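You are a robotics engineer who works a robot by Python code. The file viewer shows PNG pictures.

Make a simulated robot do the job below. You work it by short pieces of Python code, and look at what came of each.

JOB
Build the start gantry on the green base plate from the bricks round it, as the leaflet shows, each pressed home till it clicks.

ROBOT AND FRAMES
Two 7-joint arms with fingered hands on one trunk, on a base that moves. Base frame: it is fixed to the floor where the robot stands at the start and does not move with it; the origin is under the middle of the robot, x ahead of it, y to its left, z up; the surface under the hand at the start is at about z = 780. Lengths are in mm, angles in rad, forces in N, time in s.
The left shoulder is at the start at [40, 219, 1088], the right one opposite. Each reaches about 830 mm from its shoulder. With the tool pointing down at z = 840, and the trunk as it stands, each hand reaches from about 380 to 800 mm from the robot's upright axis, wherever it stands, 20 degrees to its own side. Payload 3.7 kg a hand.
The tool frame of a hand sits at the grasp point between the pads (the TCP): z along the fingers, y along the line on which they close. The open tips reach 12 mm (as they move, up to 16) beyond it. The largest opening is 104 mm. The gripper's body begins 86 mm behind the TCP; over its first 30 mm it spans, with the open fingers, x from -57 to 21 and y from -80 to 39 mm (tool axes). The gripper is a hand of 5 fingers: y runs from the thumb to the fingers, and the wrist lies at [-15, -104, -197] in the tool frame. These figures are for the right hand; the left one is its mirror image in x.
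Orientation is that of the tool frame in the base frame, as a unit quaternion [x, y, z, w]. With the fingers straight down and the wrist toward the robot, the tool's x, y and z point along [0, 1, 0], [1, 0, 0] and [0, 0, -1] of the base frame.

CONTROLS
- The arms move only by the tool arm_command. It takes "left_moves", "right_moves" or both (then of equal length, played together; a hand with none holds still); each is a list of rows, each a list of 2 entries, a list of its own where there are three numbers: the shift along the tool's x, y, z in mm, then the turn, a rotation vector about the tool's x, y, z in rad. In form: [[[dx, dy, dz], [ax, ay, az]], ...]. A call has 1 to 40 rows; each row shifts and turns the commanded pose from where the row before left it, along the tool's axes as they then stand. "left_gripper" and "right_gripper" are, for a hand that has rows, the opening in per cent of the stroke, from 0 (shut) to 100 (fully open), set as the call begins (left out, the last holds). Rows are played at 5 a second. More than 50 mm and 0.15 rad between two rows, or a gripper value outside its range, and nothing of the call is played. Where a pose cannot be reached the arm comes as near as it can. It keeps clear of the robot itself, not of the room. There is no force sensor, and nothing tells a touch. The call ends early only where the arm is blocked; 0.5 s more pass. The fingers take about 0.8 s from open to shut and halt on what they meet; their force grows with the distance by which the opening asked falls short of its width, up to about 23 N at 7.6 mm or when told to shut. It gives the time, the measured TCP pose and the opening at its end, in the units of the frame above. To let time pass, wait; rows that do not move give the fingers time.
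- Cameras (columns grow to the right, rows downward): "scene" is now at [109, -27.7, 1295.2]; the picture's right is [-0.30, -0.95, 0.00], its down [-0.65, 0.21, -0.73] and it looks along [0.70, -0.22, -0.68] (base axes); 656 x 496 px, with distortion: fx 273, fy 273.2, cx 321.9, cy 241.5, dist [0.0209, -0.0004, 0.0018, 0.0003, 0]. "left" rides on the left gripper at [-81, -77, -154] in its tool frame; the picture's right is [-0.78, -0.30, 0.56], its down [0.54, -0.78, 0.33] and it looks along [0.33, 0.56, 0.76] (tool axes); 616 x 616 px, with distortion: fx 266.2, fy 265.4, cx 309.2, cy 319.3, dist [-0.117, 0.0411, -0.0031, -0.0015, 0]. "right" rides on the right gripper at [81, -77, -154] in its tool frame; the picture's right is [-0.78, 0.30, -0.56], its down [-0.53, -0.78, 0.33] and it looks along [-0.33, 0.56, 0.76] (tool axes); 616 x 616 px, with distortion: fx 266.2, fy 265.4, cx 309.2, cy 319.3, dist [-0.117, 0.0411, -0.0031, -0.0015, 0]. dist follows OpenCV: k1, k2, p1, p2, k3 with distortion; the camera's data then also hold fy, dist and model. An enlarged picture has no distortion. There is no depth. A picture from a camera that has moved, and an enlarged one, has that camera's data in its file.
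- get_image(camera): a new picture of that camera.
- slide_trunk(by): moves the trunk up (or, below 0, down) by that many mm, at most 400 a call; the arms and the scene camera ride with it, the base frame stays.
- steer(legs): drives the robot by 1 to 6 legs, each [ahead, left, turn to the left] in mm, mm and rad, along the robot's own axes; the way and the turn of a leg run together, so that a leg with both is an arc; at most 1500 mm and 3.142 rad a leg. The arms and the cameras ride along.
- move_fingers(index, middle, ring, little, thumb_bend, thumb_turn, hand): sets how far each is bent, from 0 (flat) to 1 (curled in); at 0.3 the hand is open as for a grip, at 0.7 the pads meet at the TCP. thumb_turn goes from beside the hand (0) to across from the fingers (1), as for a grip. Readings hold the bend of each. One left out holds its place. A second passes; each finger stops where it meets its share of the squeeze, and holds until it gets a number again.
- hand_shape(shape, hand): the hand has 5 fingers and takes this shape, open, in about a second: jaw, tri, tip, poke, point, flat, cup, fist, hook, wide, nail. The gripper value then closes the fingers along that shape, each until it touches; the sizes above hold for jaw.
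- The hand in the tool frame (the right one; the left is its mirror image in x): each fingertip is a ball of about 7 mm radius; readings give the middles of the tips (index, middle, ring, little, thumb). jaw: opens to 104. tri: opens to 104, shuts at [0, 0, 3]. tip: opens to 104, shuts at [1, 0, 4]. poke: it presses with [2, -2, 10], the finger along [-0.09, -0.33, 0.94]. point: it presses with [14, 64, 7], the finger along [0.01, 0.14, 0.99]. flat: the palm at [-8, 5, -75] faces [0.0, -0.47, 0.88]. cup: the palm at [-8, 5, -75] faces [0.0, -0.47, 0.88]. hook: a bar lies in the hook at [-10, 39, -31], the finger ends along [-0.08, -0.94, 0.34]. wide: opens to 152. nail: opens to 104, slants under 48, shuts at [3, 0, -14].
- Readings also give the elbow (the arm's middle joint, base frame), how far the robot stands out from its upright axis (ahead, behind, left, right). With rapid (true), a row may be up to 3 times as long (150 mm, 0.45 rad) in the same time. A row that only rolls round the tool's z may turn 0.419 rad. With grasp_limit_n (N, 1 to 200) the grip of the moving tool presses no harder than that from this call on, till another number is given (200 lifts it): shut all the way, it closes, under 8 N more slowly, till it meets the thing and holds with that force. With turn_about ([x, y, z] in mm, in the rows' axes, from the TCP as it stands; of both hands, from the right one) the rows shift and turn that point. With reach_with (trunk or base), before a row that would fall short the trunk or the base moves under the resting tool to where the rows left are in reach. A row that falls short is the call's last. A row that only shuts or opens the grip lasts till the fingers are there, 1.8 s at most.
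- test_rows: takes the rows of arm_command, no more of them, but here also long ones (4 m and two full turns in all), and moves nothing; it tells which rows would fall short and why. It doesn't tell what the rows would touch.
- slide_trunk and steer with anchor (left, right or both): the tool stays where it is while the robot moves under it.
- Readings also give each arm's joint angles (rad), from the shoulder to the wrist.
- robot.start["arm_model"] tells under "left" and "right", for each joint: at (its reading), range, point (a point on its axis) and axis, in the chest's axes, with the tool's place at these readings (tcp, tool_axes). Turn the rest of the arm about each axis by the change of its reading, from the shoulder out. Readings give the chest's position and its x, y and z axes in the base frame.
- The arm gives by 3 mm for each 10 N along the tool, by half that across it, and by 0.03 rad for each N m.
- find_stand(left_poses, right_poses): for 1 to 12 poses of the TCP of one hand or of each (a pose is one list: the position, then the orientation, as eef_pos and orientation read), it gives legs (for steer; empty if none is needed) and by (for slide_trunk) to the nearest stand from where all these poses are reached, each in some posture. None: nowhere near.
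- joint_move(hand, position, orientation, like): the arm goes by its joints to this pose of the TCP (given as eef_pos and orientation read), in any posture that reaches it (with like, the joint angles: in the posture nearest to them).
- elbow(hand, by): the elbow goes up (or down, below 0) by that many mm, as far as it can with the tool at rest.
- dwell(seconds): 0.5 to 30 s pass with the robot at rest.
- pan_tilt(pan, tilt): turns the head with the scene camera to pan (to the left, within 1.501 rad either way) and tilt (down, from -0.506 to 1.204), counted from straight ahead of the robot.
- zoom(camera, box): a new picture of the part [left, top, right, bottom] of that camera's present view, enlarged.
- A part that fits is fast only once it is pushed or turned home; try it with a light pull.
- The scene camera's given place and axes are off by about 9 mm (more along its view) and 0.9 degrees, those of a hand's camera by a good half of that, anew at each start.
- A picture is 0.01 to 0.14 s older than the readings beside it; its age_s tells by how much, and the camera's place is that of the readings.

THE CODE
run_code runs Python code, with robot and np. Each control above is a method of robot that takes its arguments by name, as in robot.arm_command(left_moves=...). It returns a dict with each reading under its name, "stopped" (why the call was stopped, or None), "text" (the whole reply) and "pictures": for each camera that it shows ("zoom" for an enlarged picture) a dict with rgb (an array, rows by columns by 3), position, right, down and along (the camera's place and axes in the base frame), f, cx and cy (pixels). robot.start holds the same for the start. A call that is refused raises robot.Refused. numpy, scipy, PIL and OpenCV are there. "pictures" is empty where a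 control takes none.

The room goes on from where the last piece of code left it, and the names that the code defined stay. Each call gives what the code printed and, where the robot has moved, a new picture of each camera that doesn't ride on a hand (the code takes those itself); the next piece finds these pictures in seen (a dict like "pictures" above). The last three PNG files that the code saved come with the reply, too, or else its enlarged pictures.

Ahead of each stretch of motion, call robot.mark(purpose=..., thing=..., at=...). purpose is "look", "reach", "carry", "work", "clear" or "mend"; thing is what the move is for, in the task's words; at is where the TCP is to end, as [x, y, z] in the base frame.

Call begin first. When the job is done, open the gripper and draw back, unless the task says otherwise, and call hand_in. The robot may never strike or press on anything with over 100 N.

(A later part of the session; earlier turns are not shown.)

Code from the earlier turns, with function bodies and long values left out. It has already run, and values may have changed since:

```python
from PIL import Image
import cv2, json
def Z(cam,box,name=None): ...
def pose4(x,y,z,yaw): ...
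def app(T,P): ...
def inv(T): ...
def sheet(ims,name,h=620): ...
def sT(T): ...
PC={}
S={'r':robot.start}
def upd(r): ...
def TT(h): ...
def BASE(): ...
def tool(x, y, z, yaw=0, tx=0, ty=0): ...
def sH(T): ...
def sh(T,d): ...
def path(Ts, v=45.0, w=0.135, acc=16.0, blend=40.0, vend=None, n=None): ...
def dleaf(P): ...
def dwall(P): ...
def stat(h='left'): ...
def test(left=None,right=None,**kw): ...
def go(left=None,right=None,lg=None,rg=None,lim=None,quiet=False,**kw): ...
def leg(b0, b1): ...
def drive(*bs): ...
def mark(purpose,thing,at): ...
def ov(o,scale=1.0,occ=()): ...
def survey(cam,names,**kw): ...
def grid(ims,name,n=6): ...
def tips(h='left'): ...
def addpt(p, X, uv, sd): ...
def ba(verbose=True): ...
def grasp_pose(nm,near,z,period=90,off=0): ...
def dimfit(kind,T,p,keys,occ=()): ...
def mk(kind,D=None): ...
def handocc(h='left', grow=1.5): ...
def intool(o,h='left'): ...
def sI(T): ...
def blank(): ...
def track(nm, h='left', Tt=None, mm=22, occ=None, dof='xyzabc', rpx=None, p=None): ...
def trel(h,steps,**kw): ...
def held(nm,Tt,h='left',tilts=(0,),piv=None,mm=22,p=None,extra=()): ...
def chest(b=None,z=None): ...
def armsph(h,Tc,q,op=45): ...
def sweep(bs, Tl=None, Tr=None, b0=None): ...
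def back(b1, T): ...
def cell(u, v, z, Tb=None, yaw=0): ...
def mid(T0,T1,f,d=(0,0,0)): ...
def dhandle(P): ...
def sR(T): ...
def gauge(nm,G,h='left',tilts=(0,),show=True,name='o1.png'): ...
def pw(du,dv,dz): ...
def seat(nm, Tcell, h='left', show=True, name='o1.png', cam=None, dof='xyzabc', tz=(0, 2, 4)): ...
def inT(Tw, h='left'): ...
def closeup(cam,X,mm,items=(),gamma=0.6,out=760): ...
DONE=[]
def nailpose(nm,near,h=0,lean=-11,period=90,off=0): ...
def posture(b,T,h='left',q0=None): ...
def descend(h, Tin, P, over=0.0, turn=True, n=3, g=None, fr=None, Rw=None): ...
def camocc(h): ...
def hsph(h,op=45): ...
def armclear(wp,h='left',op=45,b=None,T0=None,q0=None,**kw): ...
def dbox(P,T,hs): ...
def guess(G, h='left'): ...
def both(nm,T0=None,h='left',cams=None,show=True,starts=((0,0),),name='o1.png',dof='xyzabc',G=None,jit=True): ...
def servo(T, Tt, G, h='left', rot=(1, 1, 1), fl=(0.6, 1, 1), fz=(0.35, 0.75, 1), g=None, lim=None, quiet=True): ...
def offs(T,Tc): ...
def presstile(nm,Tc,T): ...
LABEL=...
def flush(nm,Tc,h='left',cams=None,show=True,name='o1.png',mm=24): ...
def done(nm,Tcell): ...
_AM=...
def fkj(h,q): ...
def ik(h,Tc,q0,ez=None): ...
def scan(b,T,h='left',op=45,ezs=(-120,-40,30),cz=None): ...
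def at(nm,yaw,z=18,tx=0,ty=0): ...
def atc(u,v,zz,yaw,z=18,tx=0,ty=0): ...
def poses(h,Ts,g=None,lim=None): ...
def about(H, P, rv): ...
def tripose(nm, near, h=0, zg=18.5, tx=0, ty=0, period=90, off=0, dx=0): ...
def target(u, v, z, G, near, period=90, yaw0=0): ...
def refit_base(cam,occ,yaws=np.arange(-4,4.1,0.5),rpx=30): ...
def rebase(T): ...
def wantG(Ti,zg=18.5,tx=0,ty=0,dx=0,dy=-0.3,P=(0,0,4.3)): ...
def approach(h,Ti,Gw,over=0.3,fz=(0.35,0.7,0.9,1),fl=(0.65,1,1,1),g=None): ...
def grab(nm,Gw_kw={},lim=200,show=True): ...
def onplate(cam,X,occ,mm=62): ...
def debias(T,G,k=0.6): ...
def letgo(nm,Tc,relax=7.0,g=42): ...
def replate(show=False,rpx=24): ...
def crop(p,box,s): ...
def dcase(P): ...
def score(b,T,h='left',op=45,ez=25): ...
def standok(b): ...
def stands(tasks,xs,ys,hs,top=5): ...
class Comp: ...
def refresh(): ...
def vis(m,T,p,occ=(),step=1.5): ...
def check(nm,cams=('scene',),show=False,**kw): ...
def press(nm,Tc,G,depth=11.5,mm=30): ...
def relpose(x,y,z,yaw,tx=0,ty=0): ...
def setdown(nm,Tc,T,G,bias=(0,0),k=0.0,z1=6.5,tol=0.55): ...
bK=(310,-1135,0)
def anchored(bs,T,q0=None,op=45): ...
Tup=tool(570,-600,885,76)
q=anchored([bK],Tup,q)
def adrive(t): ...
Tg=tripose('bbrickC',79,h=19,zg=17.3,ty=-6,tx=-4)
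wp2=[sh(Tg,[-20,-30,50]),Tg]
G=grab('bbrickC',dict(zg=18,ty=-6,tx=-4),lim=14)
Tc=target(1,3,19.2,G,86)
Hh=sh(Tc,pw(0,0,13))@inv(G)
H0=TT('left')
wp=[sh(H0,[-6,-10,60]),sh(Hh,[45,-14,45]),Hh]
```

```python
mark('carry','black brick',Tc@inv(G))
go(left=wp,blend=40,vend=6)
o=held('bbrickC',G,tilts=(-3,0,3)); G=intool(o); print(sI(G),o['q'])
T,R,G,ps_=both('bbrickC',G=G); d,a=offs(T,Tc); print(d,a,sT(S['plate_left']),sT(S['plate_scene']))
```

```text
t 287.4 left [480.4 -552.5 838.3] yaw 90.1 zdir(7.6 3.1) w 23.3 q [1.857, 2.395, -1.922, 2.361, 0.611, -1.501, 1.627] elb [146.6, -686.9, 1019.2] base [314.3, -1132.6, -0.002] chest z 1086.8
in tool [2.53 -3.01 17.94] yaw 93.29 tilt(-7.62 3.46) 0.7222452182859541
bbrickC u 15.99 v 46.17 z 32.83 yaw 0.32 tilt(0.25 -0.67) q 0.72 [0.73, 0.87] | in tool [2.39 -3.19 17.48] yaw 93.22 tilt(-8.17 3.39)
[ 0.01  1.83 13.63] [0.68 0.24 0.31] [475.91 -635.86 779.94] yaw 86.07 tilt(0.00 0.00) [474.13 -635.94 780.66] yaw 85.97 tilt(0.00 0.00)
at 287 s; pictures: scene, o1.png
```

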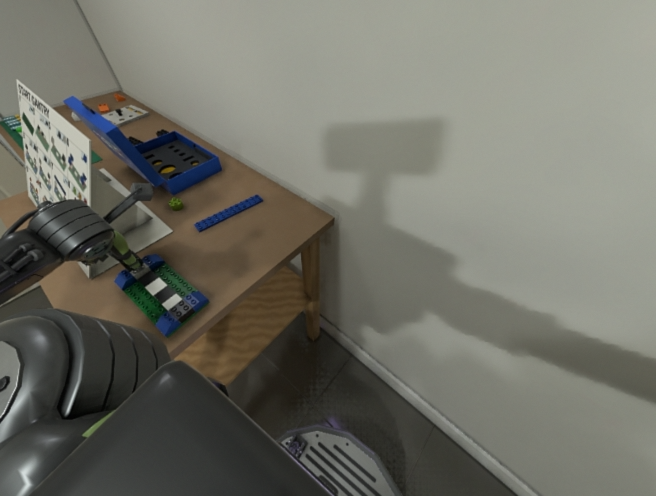

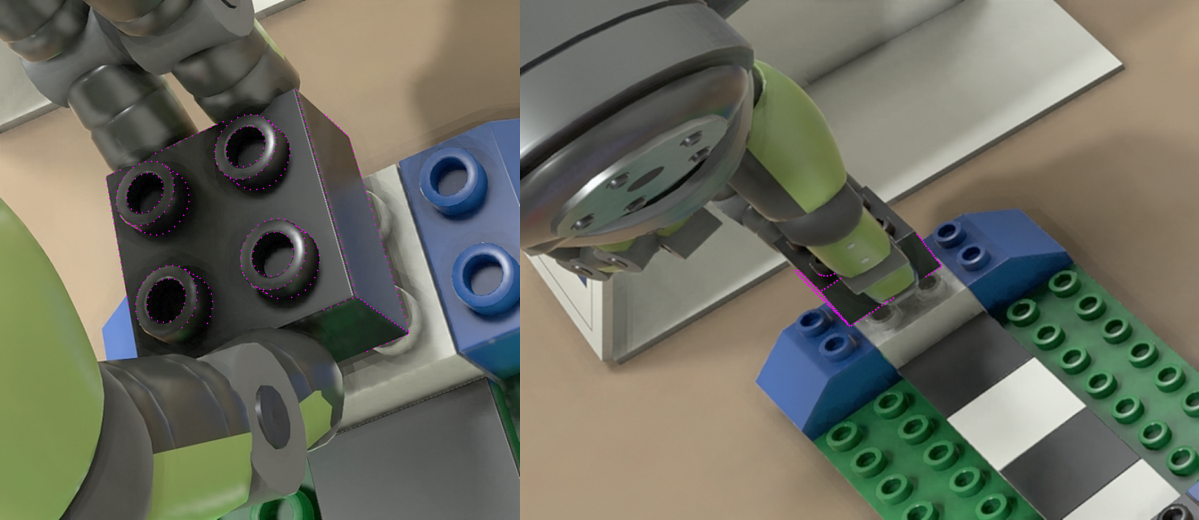

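```python
T,G,ok=setdown('bbrickC',Tc,T,G); print(ok,S['r']['left_gripper_width'])
if ok: press('bbrickC',Tc,G,depth=12.5)
```

```text
bbrickC u 15.89 v 47.68 z 25.63 yaw 0.27 tilt(-0.13 0.21) q 0.71 [0.72, 0.87] | in tool [2.50 -3.06 17.79] yaw 93.22 tilt(-7.78 3.45)
   off [0.11 0.32 6.43] [-0.21 -0.13  0.27]
bbrickC u 15.96 v 47.99 z 22.58 yaw -0.11 tilt(-0.10 0.11) q 0.73 [0.72, 0.88] | in tool [2.52 -3.04 17.76] yaw 93.16 tilt(-7.88 3.38)
   off [0.04 0.01 3.38] [-0.11 -0.1  -0.11] plate [474.22 -636.20 780.85] yaw 85.94 tilt(0.00 0.00)
True 23.3
t 290.3 left [481.2 -554.6 823.1] yaw 89.6 zdir(8.4 3.7) w 21.1 q [1.813, 2.389, -1.986, 2.347, 0.546, -1.419, 1.695] elb [147.0, -687.3, 1027.7] base [314.3, -1132.6, -0.002] chest z 1087.3
bbrickC u 16.00 v 48.00 z 18.76 yaw -0.00 tilt(0.28 0.39) q 0.69 [0.72, 0.88] | in tool [2.30 -2.82 16.44] yaw 92.90 tilt(-8.00 4.31)
   bbrickC: height -0.44 tilt -0.39 0.28 | height only -0.22 (q 0.65)
   went down 4.2 [-10.6  17.8   5.3   8.7  19.2   4.6  -0.3 -21.8   2.5]
at 290 s; pictures: scene, o1.png
```

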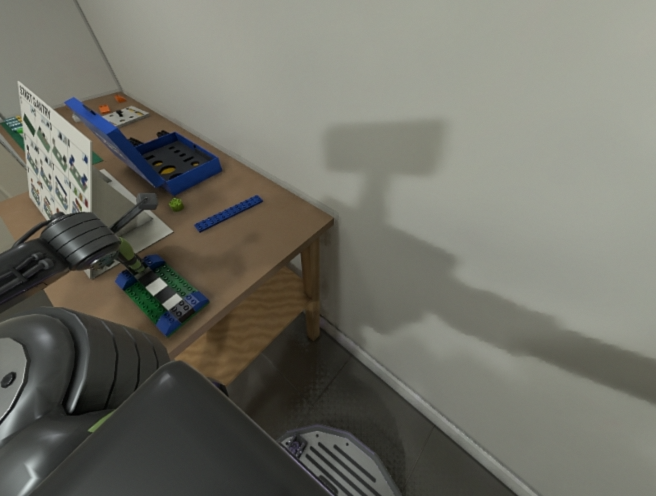

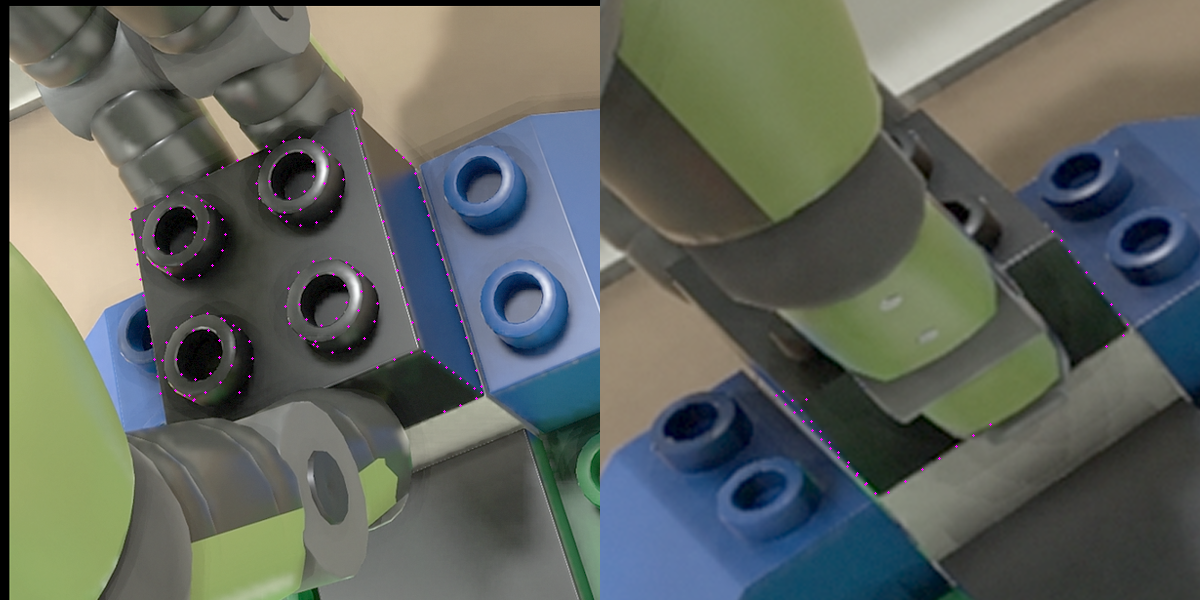

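```python
import inspect
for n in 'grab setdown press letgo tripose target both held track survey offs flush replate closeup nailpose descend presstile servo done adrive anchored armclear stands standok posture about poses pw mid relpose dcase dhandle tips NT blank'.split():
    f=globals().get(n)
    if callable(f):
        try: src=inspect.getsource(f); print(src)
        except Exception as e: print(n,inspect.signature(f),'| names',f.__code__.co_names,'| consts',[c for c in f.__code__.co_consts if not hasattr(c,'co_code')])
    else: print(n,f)
stat()
print({n:sT(v[1]) for n,v in PC.items()}); print(DONE); print(LABEL)
```

```text
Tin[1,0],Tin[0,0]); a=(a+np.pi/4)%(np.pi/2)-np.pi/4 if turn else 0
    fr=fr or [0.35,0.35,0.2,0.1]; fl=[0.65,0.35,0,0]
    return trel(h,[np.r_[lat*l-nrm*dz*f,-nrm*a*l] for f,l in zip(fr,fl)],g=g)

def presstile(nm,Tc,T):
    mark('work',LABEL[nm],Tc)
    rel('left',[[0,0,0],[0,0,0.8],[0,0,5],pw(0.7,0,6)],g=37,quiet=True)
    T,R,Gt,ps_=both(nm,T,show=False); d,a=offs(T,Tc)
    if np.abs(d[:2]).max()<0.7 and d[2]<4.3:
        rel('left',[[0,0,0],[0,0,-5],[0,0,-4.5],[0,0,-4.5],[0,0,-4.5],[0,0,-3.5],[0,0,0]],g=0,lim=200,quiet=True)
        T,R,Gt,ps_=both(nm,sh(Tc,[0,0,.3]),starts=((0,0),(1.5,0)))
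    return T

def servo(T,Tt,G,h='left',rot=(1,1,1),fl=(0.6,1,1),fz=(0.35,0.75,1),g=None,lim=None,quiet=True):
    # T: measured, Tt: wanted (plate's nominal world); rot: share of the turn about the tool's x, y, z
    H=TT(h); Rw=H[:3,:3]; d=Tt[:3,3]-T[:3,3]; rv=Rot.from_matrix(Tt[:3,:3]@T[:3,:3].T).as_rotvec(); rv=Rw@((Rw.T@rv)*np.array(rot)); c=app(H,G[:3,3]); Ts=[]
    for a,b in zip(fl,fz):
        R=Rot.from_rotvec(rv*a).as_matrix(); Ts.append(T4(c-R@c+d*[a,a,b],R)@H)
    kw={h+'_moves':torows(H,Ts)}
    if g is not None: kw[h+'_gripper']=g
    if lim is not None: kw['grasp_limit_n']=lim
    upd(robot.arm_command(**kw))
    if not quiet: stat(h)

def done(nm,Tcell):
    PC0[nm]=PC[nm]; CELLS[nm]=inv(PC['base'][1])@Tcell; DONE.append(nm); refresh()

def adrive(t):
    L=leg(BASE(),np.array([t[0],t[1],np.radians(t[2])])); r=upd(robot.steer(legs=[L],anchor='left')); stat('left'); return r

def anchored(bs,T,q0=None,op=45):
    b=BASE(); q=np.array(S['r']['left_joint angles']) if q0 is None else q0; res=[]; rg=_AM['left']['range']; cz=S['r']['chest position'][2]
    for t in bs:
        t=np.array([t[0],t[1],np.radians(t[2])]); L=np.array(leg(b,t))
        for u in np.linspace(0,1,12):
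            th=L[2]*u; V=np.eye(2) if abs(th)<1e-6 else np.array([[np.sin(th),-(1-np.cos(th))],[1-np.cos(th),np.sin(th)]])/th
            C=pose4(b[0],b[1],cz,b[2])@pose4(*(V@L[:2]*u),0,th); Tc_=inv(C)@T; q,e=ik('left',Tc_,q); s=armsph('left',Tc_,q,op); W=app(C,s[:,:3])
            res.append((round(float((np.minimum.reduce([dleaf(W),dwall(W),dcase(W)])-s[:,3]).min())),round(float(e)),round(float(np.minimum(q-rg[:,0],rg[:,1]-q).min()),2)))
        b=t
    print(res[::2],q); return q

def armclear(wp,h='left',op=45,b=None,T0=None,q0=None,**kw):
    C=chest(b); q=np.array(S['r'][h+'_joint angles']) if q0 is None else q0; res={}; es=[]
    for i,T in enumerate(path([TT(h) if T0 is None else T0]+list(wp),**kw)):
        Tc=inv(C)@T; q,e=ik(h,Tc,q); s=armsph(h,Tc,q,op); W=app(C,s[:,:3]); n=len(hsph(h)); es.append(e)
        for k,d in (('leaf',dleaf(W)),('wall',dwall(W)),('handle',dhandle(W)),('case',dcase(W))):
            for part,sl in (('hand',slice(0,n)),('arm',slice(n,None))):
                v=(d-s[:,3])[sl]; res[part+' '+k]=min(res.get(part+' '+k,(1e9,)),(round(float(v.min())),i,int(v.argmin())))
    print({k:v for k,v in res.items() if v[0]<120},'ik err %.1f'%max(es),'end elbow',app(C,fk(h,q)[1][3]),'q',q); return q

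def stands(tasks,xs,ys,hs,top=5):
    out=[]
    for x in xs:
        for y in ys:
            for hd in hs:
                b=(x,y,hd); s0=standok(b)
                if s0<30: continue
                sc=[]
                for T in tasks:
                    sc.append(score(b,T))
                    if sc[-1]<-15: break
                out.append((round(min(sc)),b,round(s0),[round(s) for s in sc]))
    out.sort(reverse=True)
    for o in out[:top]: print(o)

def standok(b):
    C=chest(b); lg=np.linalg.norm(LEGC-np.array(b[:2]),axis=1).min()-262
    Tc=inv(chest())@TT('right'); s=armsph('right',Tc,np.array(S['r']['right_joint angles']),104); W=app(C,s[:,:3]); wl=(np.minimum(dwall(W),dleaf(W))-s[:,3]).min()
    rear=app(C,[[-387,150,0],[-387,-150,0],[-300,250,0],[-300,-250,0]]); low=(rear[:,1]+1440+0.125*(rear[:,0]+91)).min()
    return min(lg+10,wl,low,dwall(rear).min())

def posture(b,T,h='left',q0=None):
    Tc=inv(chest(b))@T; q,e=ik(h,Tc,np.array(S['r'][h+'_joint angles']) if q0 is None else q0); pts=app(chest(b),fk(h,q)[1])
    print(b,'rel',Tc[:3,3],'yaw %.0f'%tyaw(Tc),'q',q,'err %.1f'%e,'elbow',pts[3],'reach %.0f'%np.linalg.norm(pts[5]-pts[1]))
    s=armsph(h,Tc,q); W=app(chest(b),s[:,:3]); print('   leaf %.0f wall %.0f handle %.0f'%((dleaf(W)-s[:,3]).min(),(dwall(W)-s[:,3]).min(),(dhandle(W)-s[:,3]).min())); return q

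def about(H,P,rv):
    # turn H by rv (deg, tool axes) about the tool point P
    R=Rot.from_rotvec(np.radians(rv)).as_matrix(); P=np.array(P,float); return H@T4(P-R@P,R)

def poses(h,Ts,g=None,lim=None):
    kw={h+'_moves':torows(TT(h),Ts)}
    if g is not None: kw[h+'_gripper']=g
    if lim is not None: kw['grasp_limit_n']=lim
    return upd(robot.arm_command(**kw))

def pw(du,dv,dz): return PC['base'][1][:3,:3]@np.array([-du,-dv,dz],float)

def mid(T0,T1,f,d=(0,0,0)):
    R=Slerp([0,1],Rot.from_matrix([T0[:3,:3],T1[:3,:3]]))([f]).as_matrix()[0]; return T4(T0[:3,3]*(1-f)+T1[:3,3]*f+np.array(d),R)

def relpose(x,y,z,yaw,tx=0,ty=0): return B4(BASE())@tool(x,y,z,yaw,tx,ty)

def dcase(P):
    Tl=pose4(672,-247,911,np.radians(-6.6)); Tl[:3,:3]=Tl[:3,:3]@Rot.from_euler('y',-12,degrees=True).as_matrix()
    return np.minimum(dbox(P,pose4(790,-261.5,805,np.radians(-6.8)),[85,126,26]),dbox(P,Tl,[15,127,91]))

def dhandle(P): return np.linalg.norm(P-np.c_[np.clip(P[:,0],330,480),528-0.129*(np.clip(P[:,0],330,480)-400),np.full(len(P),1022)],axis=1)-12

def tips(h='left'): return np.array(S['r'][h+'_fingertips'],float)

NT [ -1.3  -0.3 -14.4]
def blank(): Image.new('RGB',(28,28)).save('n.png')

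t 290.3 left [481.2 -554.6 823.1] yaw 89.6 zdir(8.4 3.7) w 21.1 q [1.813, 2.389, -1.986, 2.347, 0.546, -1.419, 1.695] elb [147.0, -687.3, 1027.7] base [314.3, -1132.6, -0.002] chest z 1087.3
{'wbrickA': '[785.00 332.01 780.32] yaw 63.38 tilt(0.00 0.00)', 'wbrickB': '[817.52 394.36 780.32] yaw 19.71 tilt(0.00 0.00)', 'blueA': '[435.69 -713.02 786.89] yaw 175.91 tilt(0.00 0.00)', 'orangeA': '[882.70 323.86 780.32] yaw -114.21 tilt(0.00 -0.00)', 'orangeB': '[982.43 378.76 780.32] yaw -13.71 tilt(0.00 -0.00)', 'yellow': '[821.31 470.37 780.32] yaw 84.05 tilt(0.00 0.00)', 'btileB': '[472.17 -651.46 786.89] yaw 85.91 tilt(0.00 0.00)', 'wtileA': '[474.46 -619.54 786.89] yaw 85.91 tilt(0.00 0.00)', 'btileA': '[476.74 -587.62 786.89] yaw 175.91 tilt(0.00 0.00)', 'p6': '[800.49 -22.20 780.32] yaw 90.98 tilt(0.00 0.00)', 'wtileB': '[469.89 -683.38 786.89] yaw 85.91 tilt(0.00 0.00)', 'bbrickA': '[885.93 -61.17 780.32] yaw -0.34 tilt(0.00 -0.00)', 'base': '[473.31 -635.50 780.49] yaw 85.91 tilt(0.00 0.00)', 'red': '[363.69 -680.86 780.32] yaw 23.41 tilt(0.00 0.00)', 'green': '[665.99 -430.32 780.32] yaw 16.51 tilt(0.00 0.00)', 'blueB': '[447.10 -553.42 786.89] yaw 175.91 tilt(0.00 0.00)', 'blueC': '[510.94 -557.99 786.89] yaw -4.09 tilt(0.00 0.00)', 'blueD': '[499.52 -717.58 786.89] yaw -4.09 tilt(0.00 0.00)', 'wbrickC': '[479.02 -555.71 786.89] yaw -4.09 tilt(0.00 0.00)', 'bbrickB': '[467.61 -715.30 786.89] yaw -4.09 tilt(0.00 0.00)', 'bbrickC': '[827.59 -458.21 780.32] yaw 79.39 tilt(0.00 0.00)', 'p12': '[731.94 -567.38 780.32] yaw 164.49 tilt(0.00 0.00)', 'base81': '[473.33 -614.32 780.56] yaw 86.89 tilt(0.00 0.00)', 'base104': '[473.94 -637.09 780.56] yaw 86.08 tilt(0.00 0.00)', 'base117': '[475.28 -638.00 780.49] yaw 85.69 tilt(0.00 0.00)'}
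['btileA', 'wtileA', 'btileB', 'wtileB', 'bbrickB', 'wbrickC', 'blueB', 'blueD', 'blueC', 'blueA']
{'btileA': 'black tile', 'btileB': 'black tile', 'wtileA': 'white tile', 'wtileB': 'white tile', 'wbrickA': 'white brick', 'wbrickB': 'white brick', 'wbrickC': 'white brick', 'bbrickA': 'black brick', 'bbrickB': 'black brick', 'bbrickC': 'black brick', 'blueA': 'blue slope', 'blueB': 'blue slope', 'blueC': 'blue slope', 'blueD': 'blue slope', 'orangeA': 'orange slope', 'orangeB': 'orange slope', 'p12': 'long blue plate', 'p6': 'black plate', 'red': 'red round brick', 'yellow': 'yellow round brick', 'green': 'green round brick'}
at 290 s; pictures: none, as the robot has not moved
```

```python
print({k:v for k,v in S['r'].items() if k not in('pictures','text')})
p=robot.get_image(camera='scene')['pictures']['scene']; Image.fromarray(cv2.resize(p['rgb'],None,fx=1.6,fy=1.6,interpolation=cv2.INTER_CUBIC)).save('o1.png')
p=robot.get_image(camera='left')['pictures']['left']; Image.fromarray(p['rgb']).save('o2.png')
```

```text
{'stopped': None, 't': 290.3, 'left_eef_pos': [481.2, -554.6, 823.1], 'left_orientation': [0.006, 0.997, 0.033, 0.073], 'left_gripper_width': 21.1, 'left_shape': 'tri', 'left_bend': [0.61, 0.61, 1.0, 1.0, 0.58, 1.0], 'left_fingertips': [[-10.6, 17.8, 5.3], [8.7, 19.2, 4.6], [24.5, -4.2, -64.8], [37.3, -5.2, -71.1], [-0.3, -21.8, 2.5]], 'left_joint angles': [1.813, 2.389, -1.986, 2.347, 0.546, -1.419, 1.695], 'left_elbow': [147.0, -687.3, 1027.7], 'right_eef_pos': [693.2, -1463.5, 1116.4], 'right_orientation': [0.71, 0.705, 0.002, 0.0], 'right_gripper_width': 103.8, 'right_shape': 'jaw', 'right_bend': [0.3, 0.3, 0.3, 0.3, 0.3, 0.97], 'right_fingertips': [[5.5, 58.3, 2.2], [-10.7, 59.7, 3.3], [-28.7, 58.7, 0.8], [-43.0, 57.2, -19.0], [-0.3, -59.0, 2.2]], 'right_joint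 angles': [1.587, 1.204, -0.693, 2.058, -1.635, 1.916, -2.396], 'right_elbow': [473.2, -1647.5, 1104.8], "left joints allow a turn about the tool's z of": [6.283, -1.396], 'trunk travel left (down, up)': [-325.0, 147.0], 'robot x, y, heading': [314.3, -1132.6, -0.002], 'stands out': [458.0, 388.0, 639.0, 589.0], 'chest position': [312.0, -1137.6, 1087.3], 'chest axes': [[1.0, -0.0068, 0.0016], [0.0068, 1.0, 0.0019], [-0.0016, -0.0019, 1.0]], 'head pan, tilt': [0.602, 0.848]}
at 290 s; pictures: o1.png, o2.png
```

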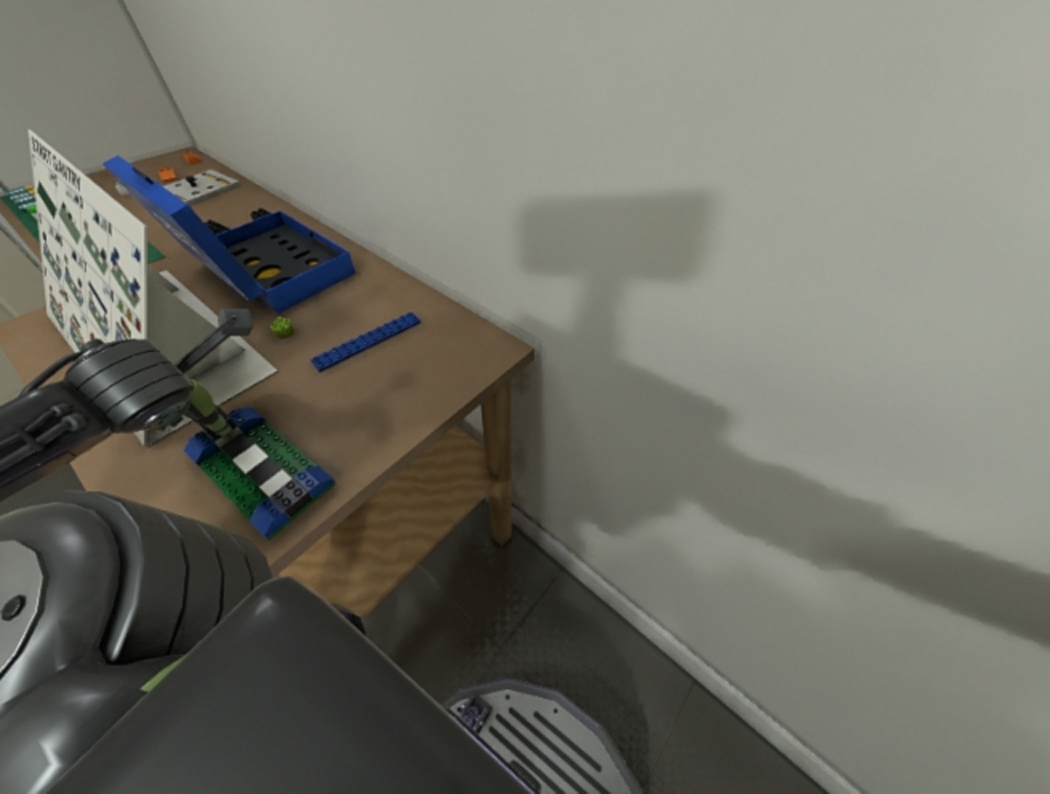

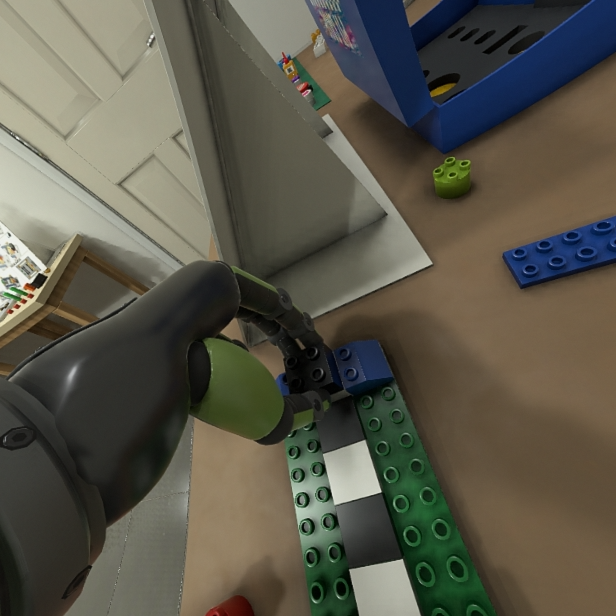

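```python
import time
SL=(140,120,-20)
Hh=tripose('wbrickA',-20,h=19); print(sH(Hh)); scan(SL,Hh)
H0=sh(TT('left'),[0,0,4])
for cp in [(440,400,1100,25),(470,380,1100,10),(430,380,1100,10)]:
    Hc=relpose(*cp); print(cp,sH(Hc))
    wp=[sh(H0,[0,-3,55]),mid(H0,Hc,0.45,(0,-20,30)),Hc]
    q=armclear(wp,T0=H0); sweep([(15,-770,8),(60,-250,0),SL],Tl=Hc)
    armclear([Hh],b=SL,T0=back(SL,Hc),q0=q)
```

```text
[785.0 332.0 817.8] yaw -26.6 zdir(0.0 0.0)
   rel 534 420 yaw -7 reach 460 hand 102(2) | ez -120 e0 j6:0.89 arm -41 | ez  -40 e0 j4:0.94 arm -54 | ez   30 e0 j3:0.32 arm -36
(440, 400, 1100, 25) [755.1 -733.5 1100.0] yaw 24.9 zdir(0.0 0.0)
{'hand leaf': (18, 0, 12), 'arm leaf': (105, 11, 13), 'hand wall': (99, 11, 12)} ik err 0.0 end elbow [ 457.76 -617.25 1135.76] q [ 1.96  1.27 -1.3   1.87  1.31 -1.79  0.92]
{'left leaf': (45, (133, -900)), 'left wall': (-46, (140, 120)), 'left handle': (18, (140, 120)), 'right leaf': (100, (64, -186)), 'right wall': (47, (314, -1132)), 'legs': (5, (120, -886)), 'table': (233, (120, -886))}
{'hand wall': (102, 8, 2), 'arm wall': (-61, 3, 13), 'arm handle': (-37, 8, 1)} ik err 0.0 end elbow [ 458.62  552.75 1068.89] q [ 1.41  1.27 -1.6   1.57  1.35 -0.76  0.28]
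(470, 380, 1100, 10) [785.1 -753.5 1100.0] yaw 9.9 zdir(0.0 0.0)
{'hand leaf': (18, 0, 12), 'arm leaf': (103, 12, 13), 'hand wall': (64, 13, 12)} ik err 0.0 end elbow [ 471.35 -623.02 1139.55] q [ 1.95  1.22 -1.33  1.77  1.39 -1.64  0.68]
{'left leaf': (45, (107, -871)), 'left wall': (-37, (140, 120)), 'left handle': (22, (140, 120)), 'right leaf': (100, (64, -186)), 'right wall': (47, (314, -1132)), 'legs': (5, (120, -886)), 'table': (233, (120, -886))}
{'hand wall': (102, 8, 2), 'arm wall': (-56, 4, 13), 'arm handle': (-37, 8, 1)} ik err 0.0 end elbow [ 458.64  552.74 1069.  ] q [ 1.41  1.27 -1.6   1.57  1.35 -0.76  0.28]
(430, 380, 1100, 10) [745.1 -753.5 1100.0] yaw 9.9 zdir(0.0 0.0)
{'hand leaf': (18, 0, 12), 'arm leaf': (106, 13, 13), 'hand wall': (104, 13, 12)} ik err 0.0 end elbow [ 445.9  -612.56 1130.42] q [ 1.95  1.31 -1.27  1.9   1.43 -1.69  0.71]
{'left leaf': (45, (133, -900)), 'left wall': (-52, (140, 120)), 'left handle': (12, (140, 120)), 'right leaf': (100, (64, -186)), 'right wall': (47, (314, -1132)), 'legs': (5, (120, -886)), 'table': (233, (120, -886))}
{'hand wall': (102, 8, 2), 'arm wall': (-64, 3, 13), 'arm handle': (-38, 8, 1)} ik err 0.0 end elbow [ 458.53  552.78 1068.41] q [ 1.4   1.27 -1.59  1.57  1.35 -0.76  0.28]
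at 290 s; pictures: none, as the robot has not moved
```

```python
for nm,near in (('wbrickA',-20),('wbrickA',60),('wbrickB',20),('wbrickB',-60)):
    H=tripose(nm,near,h=0); print(nm,sH(H))
    stands([H,sh(H,[0,-20,150])],range(20,241,40),range(-160,201,60),(-40,-30,-20,-10,0,10),top=4)
```

```text
wbrickA [785.0 332.0 798.8] yaw -26.6 zdir(0.0 0.0)
(74, (100, -40, -40), 57, [74, 78])
(68, (100, -40, -30), 57, [68, 68])
(50, (60, 20, -40), 105, [52, 50])
(46, (60, -40, -40), 97, [46, 98])
wbrickA [785.0 332.0 798.8] yaw 63.4 zdir(0.0 0.0)
(104, (100, -160, -40), 69, [141, 104])
(97, (140, -160, -40), 31, [140, 97])
(93, (60, -100, -40), 97, [129, 93])
(92, (140, -160, -30), 31, [172, 92])
wbrickB [817.5 394.4 798.8] yaw 19.7 zdir(0.0 0.0)
(100, (100, -100, -40), 57, [100, 125])
(99, (60, -40, -40), 97, [99, 106])
(86, (140, -160, -40), 31, [86, 116])
(84, (100, -40, -40), 57, [85, 84])
wbrickB [817.5 394.4 798.8] yaw -70.3 zdir(0.0 0.0)
(-8, (140, 80, -20), 43, [-8, 12])
(-8, (140, 80, -30), 43, [-8, 12])
(-8, (140, 80, -40), 43, [-8, 12])
(-8, (100, 140, -30), 105, [-8, 11])
at 290 s; pictures: none, as the robot has not moved
```

```python
for SL in [(100,-30,-30),(95,-20,-35)]:
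  scan(SL,Hh)
  for cp in [(440,580,1100,15),(420,620,1100,8)]:
    Hc=relpose(*cp); print(cp,sH(Hc),'->',sH(back(SL,Hc)))
    wp=[sh(H0,[0,-3,55]),mid(H0,Hc,0.45,(15,-70,30)),Hc]
    q=armclear(wp,T0=H0); sweep([(150,-965,0),(15,-770,0),(30,-300,-10),SL],Tl=Hc)
    armclear([sh(Hh,[0,0,50]),Hh],b=SL,T0=back(SL,Hc),q0=q)
```

```text
rel 412 656 yaw 3 reach 525 hand 102(2) | ez -120 e0 j6:0.82 arm 63 | ez  -12 e0 j3:0.01 arm 42 | ez   30 e0 j5:0.62 arm 63
(440, 580, 1100, 15) [755.5 -553.5 1100.0] yaw 14.9 zdir(0.0 0.0) -> [771.1 252.3 1100.0] yaw -15.0 zdir(0.0 0.0)
{'hand leaf': (18, 0, 12), 'arm leaf': (107, 12, 1), 'hand wall': (119, 12, 12)} ik err 0.0 end elbow [ 419.93 -604.56 1120.07] q [ 1.95  1.4  -1.28  1.34  1.36 -1.59  0.14]
{'left leaf': (45, (110, -908)), 'left wall': (119, (314, -1132)), 'left handle': (88, (100, -29)), 'right leaf': (233, (56, -150)), 'right wall': (47, (314, -1132)), 'legs': (25, (93, -883)), 'table': (253, (88, -875))}
{'hand wall': (102, 7, 2), 'arm wall': (100, 5, 13), 'arm handle': (44, 5, 13)} ik err 0.0 end elbow [ 413.33  408.54 1083.35] q [ 1.49  1.59 -1.75  1.21  1.97 -0.73 -0.5 ]
(420, 620, 1100, 8) [735.5 -513.4 1100.0] yaw 7.9 zdir(0.0 0.0) -> [773.7 296.9 1100.0] yaw -22.0 zdir(0.0 0.0)
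{'hand leaf': (18, 0, 12), 'arm leaf': (104, 13, 2)} ik err 0.0 end elbow [ 415.3  -603.47 1118.82] q [ 1.94  1.41 -1.23  1.18  1.42 -1.6  -0.14]
{'left leaf': (45, (127, -932)), 'left wall': (131, (100, -29)), 'left handle': (85, (100, -29)), 'right leaf': (233, (56, -150)), 'right wall': (47, (314, -1132)), 'legs': (25, (93, -883)), 'table': (253, (88, -875))}
{'hand wall': (102, 6, 2), 'arm wall': (100, 5, 13), 'arm handle': (44, 5, 13)} ik err 0.0 end elbow [ 413.38  408.51 1083.57] q [ 1.45  1.59 -1.71  1.21  1.97 -0.73 -0.5 ]
   rel 363 684 yaw 8 reach 519 hand 102(2) | ez -120 e0 j6:0.83 arm 61 | ez  -40 e0 j3:0.28 arm 31 | ez   30 e0 j5:0.65 arm 61
(440, 580, 1100, 15) [755.5 -553.5 1100.0] yaw 14.9 zdir(0.0 0.0) -> [788.1 202.7 1100.0] yaw -20.0 zdir(0.0 0.0)
{'hand leaf': (18, 0, 12), 'arm leaf': (107, 12, 1), 'hand wall': (119, 12, 12)} ik err 0.0 end elbow [ 419.93 -604.56 1120.07] q [ 1.95  1.4  -1.28  1.34  1.36 -1.59  0.14]
{'left leaf': (45, (110, -908)), 'left wall': (119, (314, -1132)), 'left handle': (105, (95, -19)), 'right leaf': (247, (29, -299)), 'right wall': (47, (314, -1132)), 'legs': (25, (93, -883)), 'table': (253, (88, -875))}
{'hand wall': (102, 7, 2), 'arm wall': (99, 6, 13), 'arm handle': (41, 6, 13)} ik err 0.0 end elbow [ 413.16  411.13 1081.92] q [ 1.6   1.71 -1.84  1.25  1.94 -0.74 -0.49]
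(420, 620, 1100, 8) [735.5 -513.4 1100.0] yaw 7.9 zdir(0.0 0.0) -> [794.7 247.0 1100.0] yaw -27.0 zdir(0.0 0.0)
{'hand leaf': (18, 0, 12), 'arm leaf': (104, 13, 2)} ik err 0.0 end elbow [ 415.3  -603.47 1118.82] q [ 1.94  1.41 -1.23  1.18  1.42 -1.6  -0.14]
{'left leaf': (45, (127, -932)), 'left wall': (143, (314, -1132)), 'left handle': (101, (95, -19)), 'right leaf': (247, (29, -299)), 'right wall': (47, (314, -1132)), 'legs': (25, (93, -883)), 'table': (253, (88, -875))}
{'hand wall': (102, 7, 2), 'arm wall': (99, 6, 13), 'arm handle': (42, 6, 13)} ik err 0.0 end elbow [ 413.57  410.93 1083.72] q [ 1.55  1.71 -1.81  1.25  1.95 -0.73 -0.49]
at 290 s; pictures: none, as the robot has not moved
```

```python
SL=(100,-30,-30)
letgo('bbrickC',Tc,relax=8,g=40); stat()
H0=TT('left'); Hc=relpose(420,620,1100,8)
wp=[sh(H0,[0,-3,55]),mid(H0,Hc,0.45,(25,-95,30)),Hc]
C=chest(); print([round(float((dleaf(app(T,hsph('left')[:,:3]))-hsph('left')[:,3]).min())) for T in path([H0]+wp)])
route=[(30,-890,0),(25,-300,-10),SL]; sweep(route,Tl=Hc)
test(left=wp); blank()
```

```text
t 292.3 left [480.6 -554.8 822.0] yaw 89.7 zdir(8.0 3.4) w 43.5 q [1.808, 2.386, -1.979, 2.351, 0.56, -1.428, 1.691] elb [145.9, -687.8, 1028.2] base [314.3, -1132.6, -0.002] chest z 1087.9
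[18, 20, 29, 38, 53, 58, 70, 76, 85, 102, 117, 127, 139, 147]
{'left leaf': (45, (124, -970)), 'left wall': (131, (100, -29)), 'left handle': (85, (100, -29)), 'right leaf': (233, (60, -128)), 'right wall': (47, (314, -1132)), 'legs': (49, (100, -29))}
left 14 rows leaflet 18 (row 0, part 12) wall 143
every row is in reach
left fingertips at the last pose, as now bent (base frame): [[765.0, -517.0, 1095.0], [762.0, -499.0, 1095.0], [726.0, -488.0, 1157.0], [724.0, -476.0, 1162.0], [707.0, -516.0, 1096.0]]
at 292 s; pictures: scene, n.png
```

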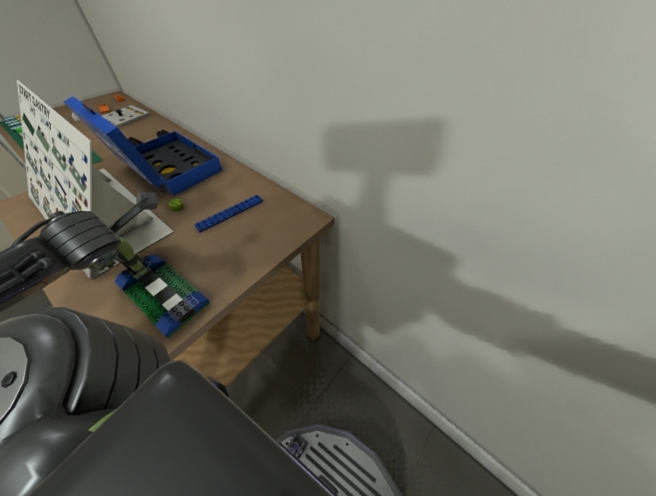

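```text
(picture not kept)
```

```python
mark('clear','black brick',Hc)
go(left=wp,lg=45,blend=35)
r=check('bbrickC',show=True,mm=40); replate()
```

```text
t 296.4 left [735.9 -511.3 1099.5] yaw 7.9 zdir(0.2 -0.3) w 46.3 q [1.923, 1.408, -1.185, 1.143, 1.408, -1.618, -0.162] elb [423.0, -606.2, 1119.4] base [314.3, -1132.6, -0.002] chest z 1086.6
bbrickC u 16.00 v 48.00 z 19.30 yaw 0.00 tilt(-0.16 -0.01) q 0.83 [0.85] | 
   bbrickC: height 0.10 tilt 0.01 -0.16 | height only 0.05 (q 0.83)
plate [474.21 -635.80 780.49] yaw 85.91 tilt(0.00 0.00) 0.88 was [473.31 -635.50 780.49] yaw 85.91 tilt(0.00 0.00)
at 296 s; pictures: scene, o1.png
```

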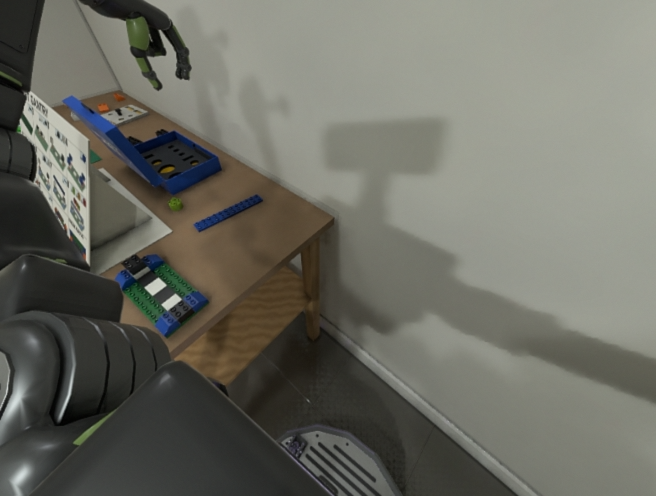

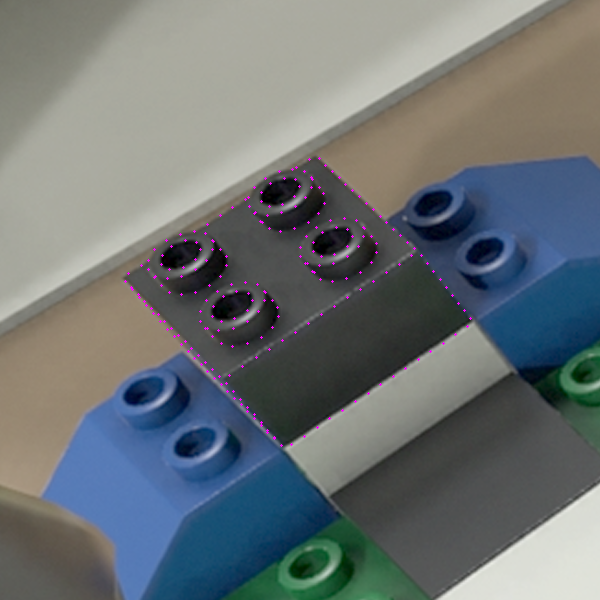

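```python
sweep(route)
mark('reach','white brick',tripose('wbrickA',-20))
drive(*route); stat()
ims=survey('scene',['wbrickA','wbrickB','yellow','orangeA','orangeB'],occ=[handocc(),camocc('left')])+survey('left',['wbrickA','wbrickB'],occ=[handocc()])
sheet(ims,'o1.png',240)
```

```text
{'left leaf': (44, (184, -1021)), 'left wall': (131, (100, -29)), 'left handle': (86, (100, -29)), 'right leaf': (230, (57, -139)), 'right wall': (45, (314, -1132)), 'legs': (49, (100, -29))}
base [106.8, -35.2, -0.532] t 304.1 out [483.0, 388.0, 694.0, 584.0]
t 304.1 left [789.5 294.6 1098.5] yaw -22.3 zdir(-0.2 -0.3) w 46.3 q [1.922, 1.408, -1.185, 1.145, 1.407, -1.621, -0.162] elb [464.8, 370.3, 1118.2] base [106.8, -35.2, -0.532] chest z 1086.3
wbrickA scene [785.71 332.38 779.36] yaw 63.13 tilt(-0.71 -0.67) 0.92
wbrickB scene [816.95 393.81 780.56] yaw 19.88 tilt(-0.49 -0.54) 0.89
yellow scene [829.67 477.46 772.82] yaw 84.05 tilt(-0.27 -0.36) 0.82
orangeA scene [885.75 325.26 777.47] yaw -115.11 tilt(0.02 1.08) 0.93
orangeB scene [989.73 382.53 775.09] yaw -14.38 tilt(-0.61 -0.23) 0.89
wbrickA left [786.03 332.54 780.83] yaw 63.25 tilt(-0.41 -0.31) 0.91
wbrickB left [818.91 395.06 780.30] yaw 19.75 tilt(-0.47 -0.47) 0.91
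at 304 s; pictures: scene, o1.png
```

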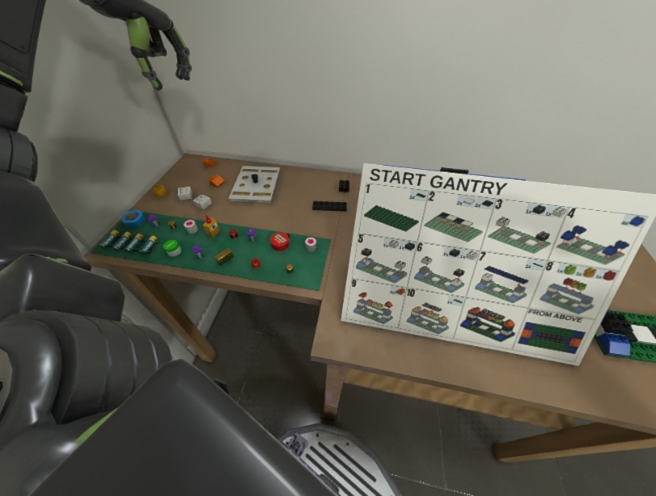

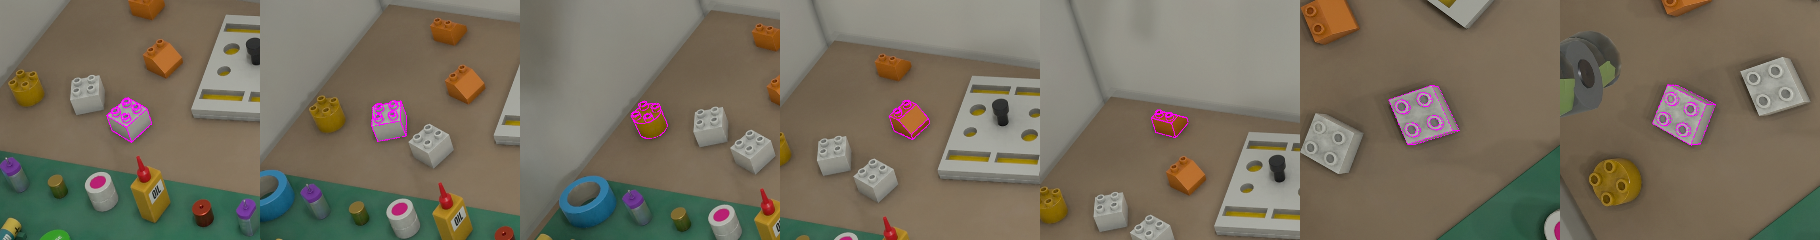

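```python
def zsave(cam,box,name,s=1.5):
    p=Z(cam,box); Image.fromarray(cv2.resize(np.asarray(p['rgb']).astype(np.uint8),None,fx=s,fy=s,interpolation=cv2.INTER_CUBIC)).save(name)
zsave('scene',[345,228,485,334],'z1.png',1.7); zsave('scene',[465,240,615,353],'z2.png',1.7)
```

```text
at 304 s; pictures: z1.png, z2.png
```

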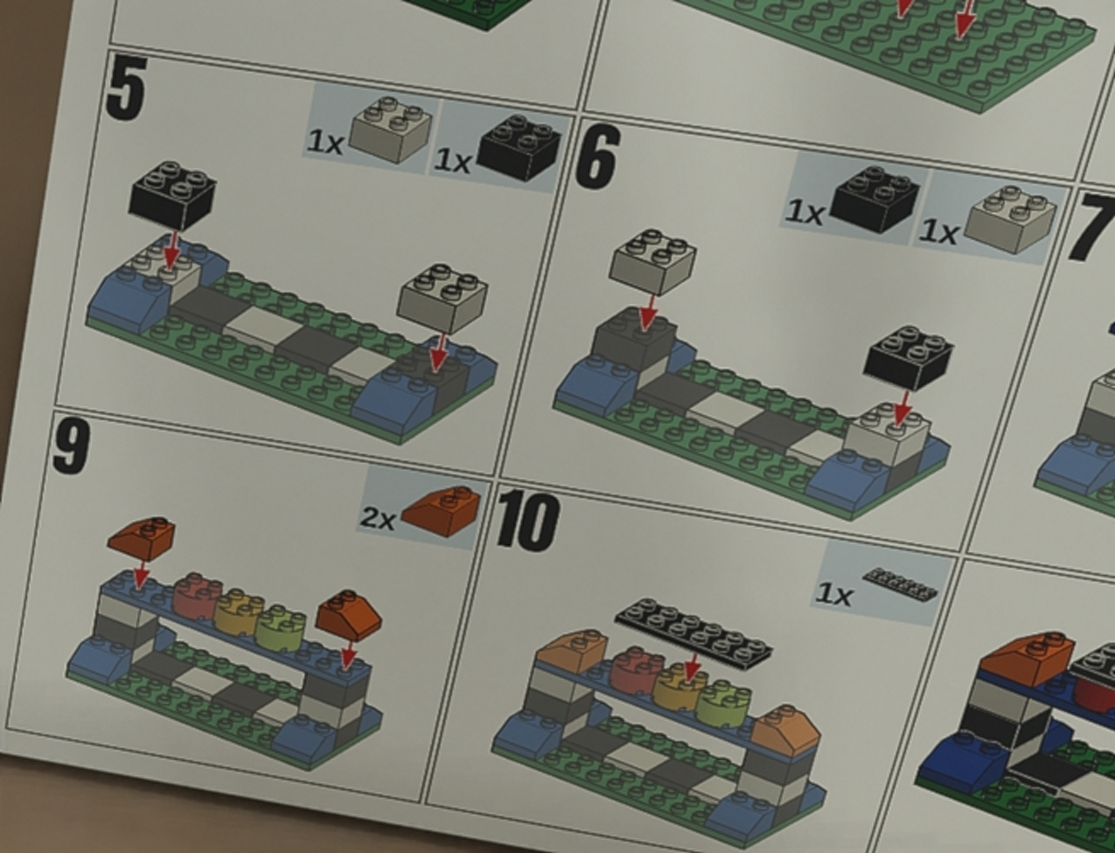

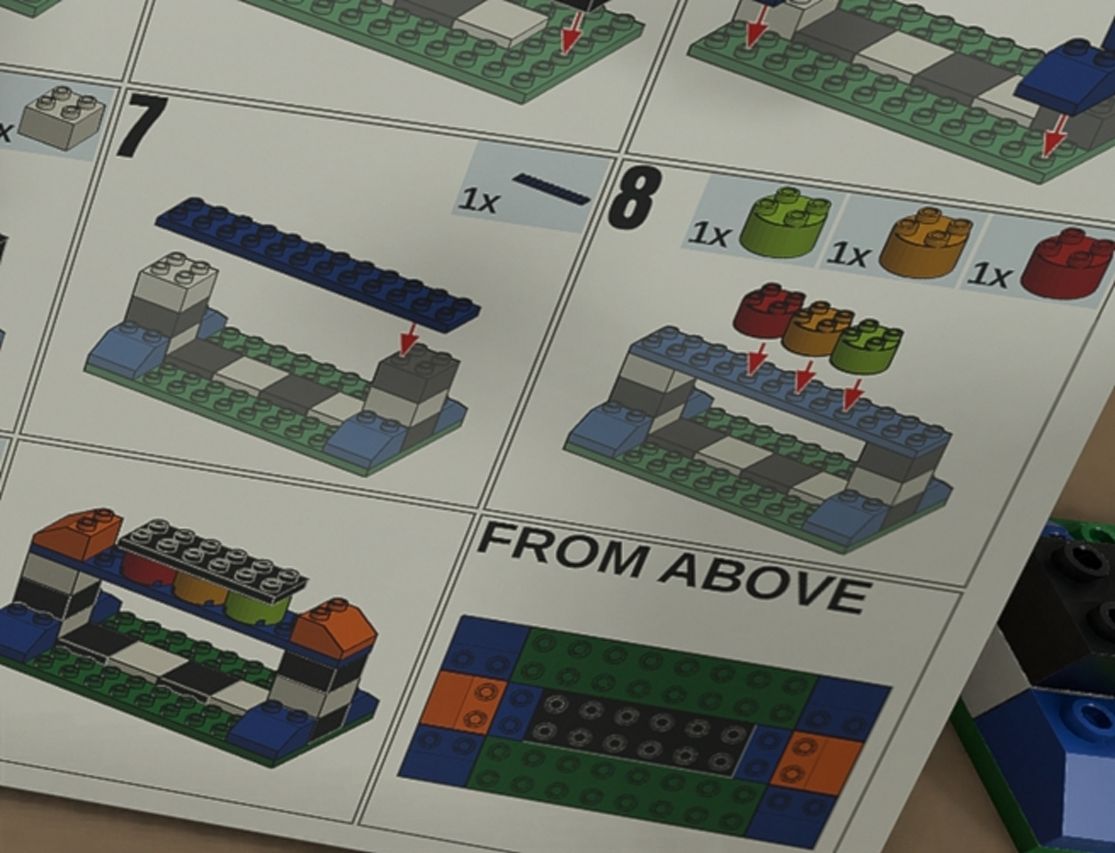

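```python
ba(False); refresh(); print(sT(PC['wbrickA'][1]))
Hh=tripose('wbrickA',-20,h=19); wp=[sh(Hh,[0,-3,70]),Hh]; armclear(wp)
mark('reach','white brick',tripose('wbrickA',-20))
go(left=wp,lg=45,vend=10)
o=track('wbrickA'); print(sI(intool(o)),o['q'],tips()[[0,1,4]].ravel()); sheet([ov(o,1.0)],'o1.png',450)
```

```text
[785.01 331.97 780.34] yaw 63.35 tilt(0.00 0.00)
{'hand wall': (102, 7, 2), 'arm wall': (103, 5, 13), 'arm handle': (46, 6, 13)} ik err 0.0 end elbow [ 413.52  407.08 1084.32] q [ 1.43  1.63 -1.7   1.23  1.98 -0.73 -0.51]
t 306.7 left [783.6 332.4 819.2] yaw -26.8 zdir(0.0 0.2) w 46.4 q [1.375, 1.649, -1.637, 1.264, 1.96, -0.73, -0.492] elb [409.0, 412.2, 1087.4] base [106.8, -35.2, -0.532] chest z 1085.4
in tool [0.82 1.59 38.25] yaw -0.26 tilt(-0.17 -0.19) 0.8459408111954227 [ -8.9  29.9   3.7   9.1  29.6   4.5   0.1 -30.8   3.1]
at 307 s; pictures: scene, o1.png
```

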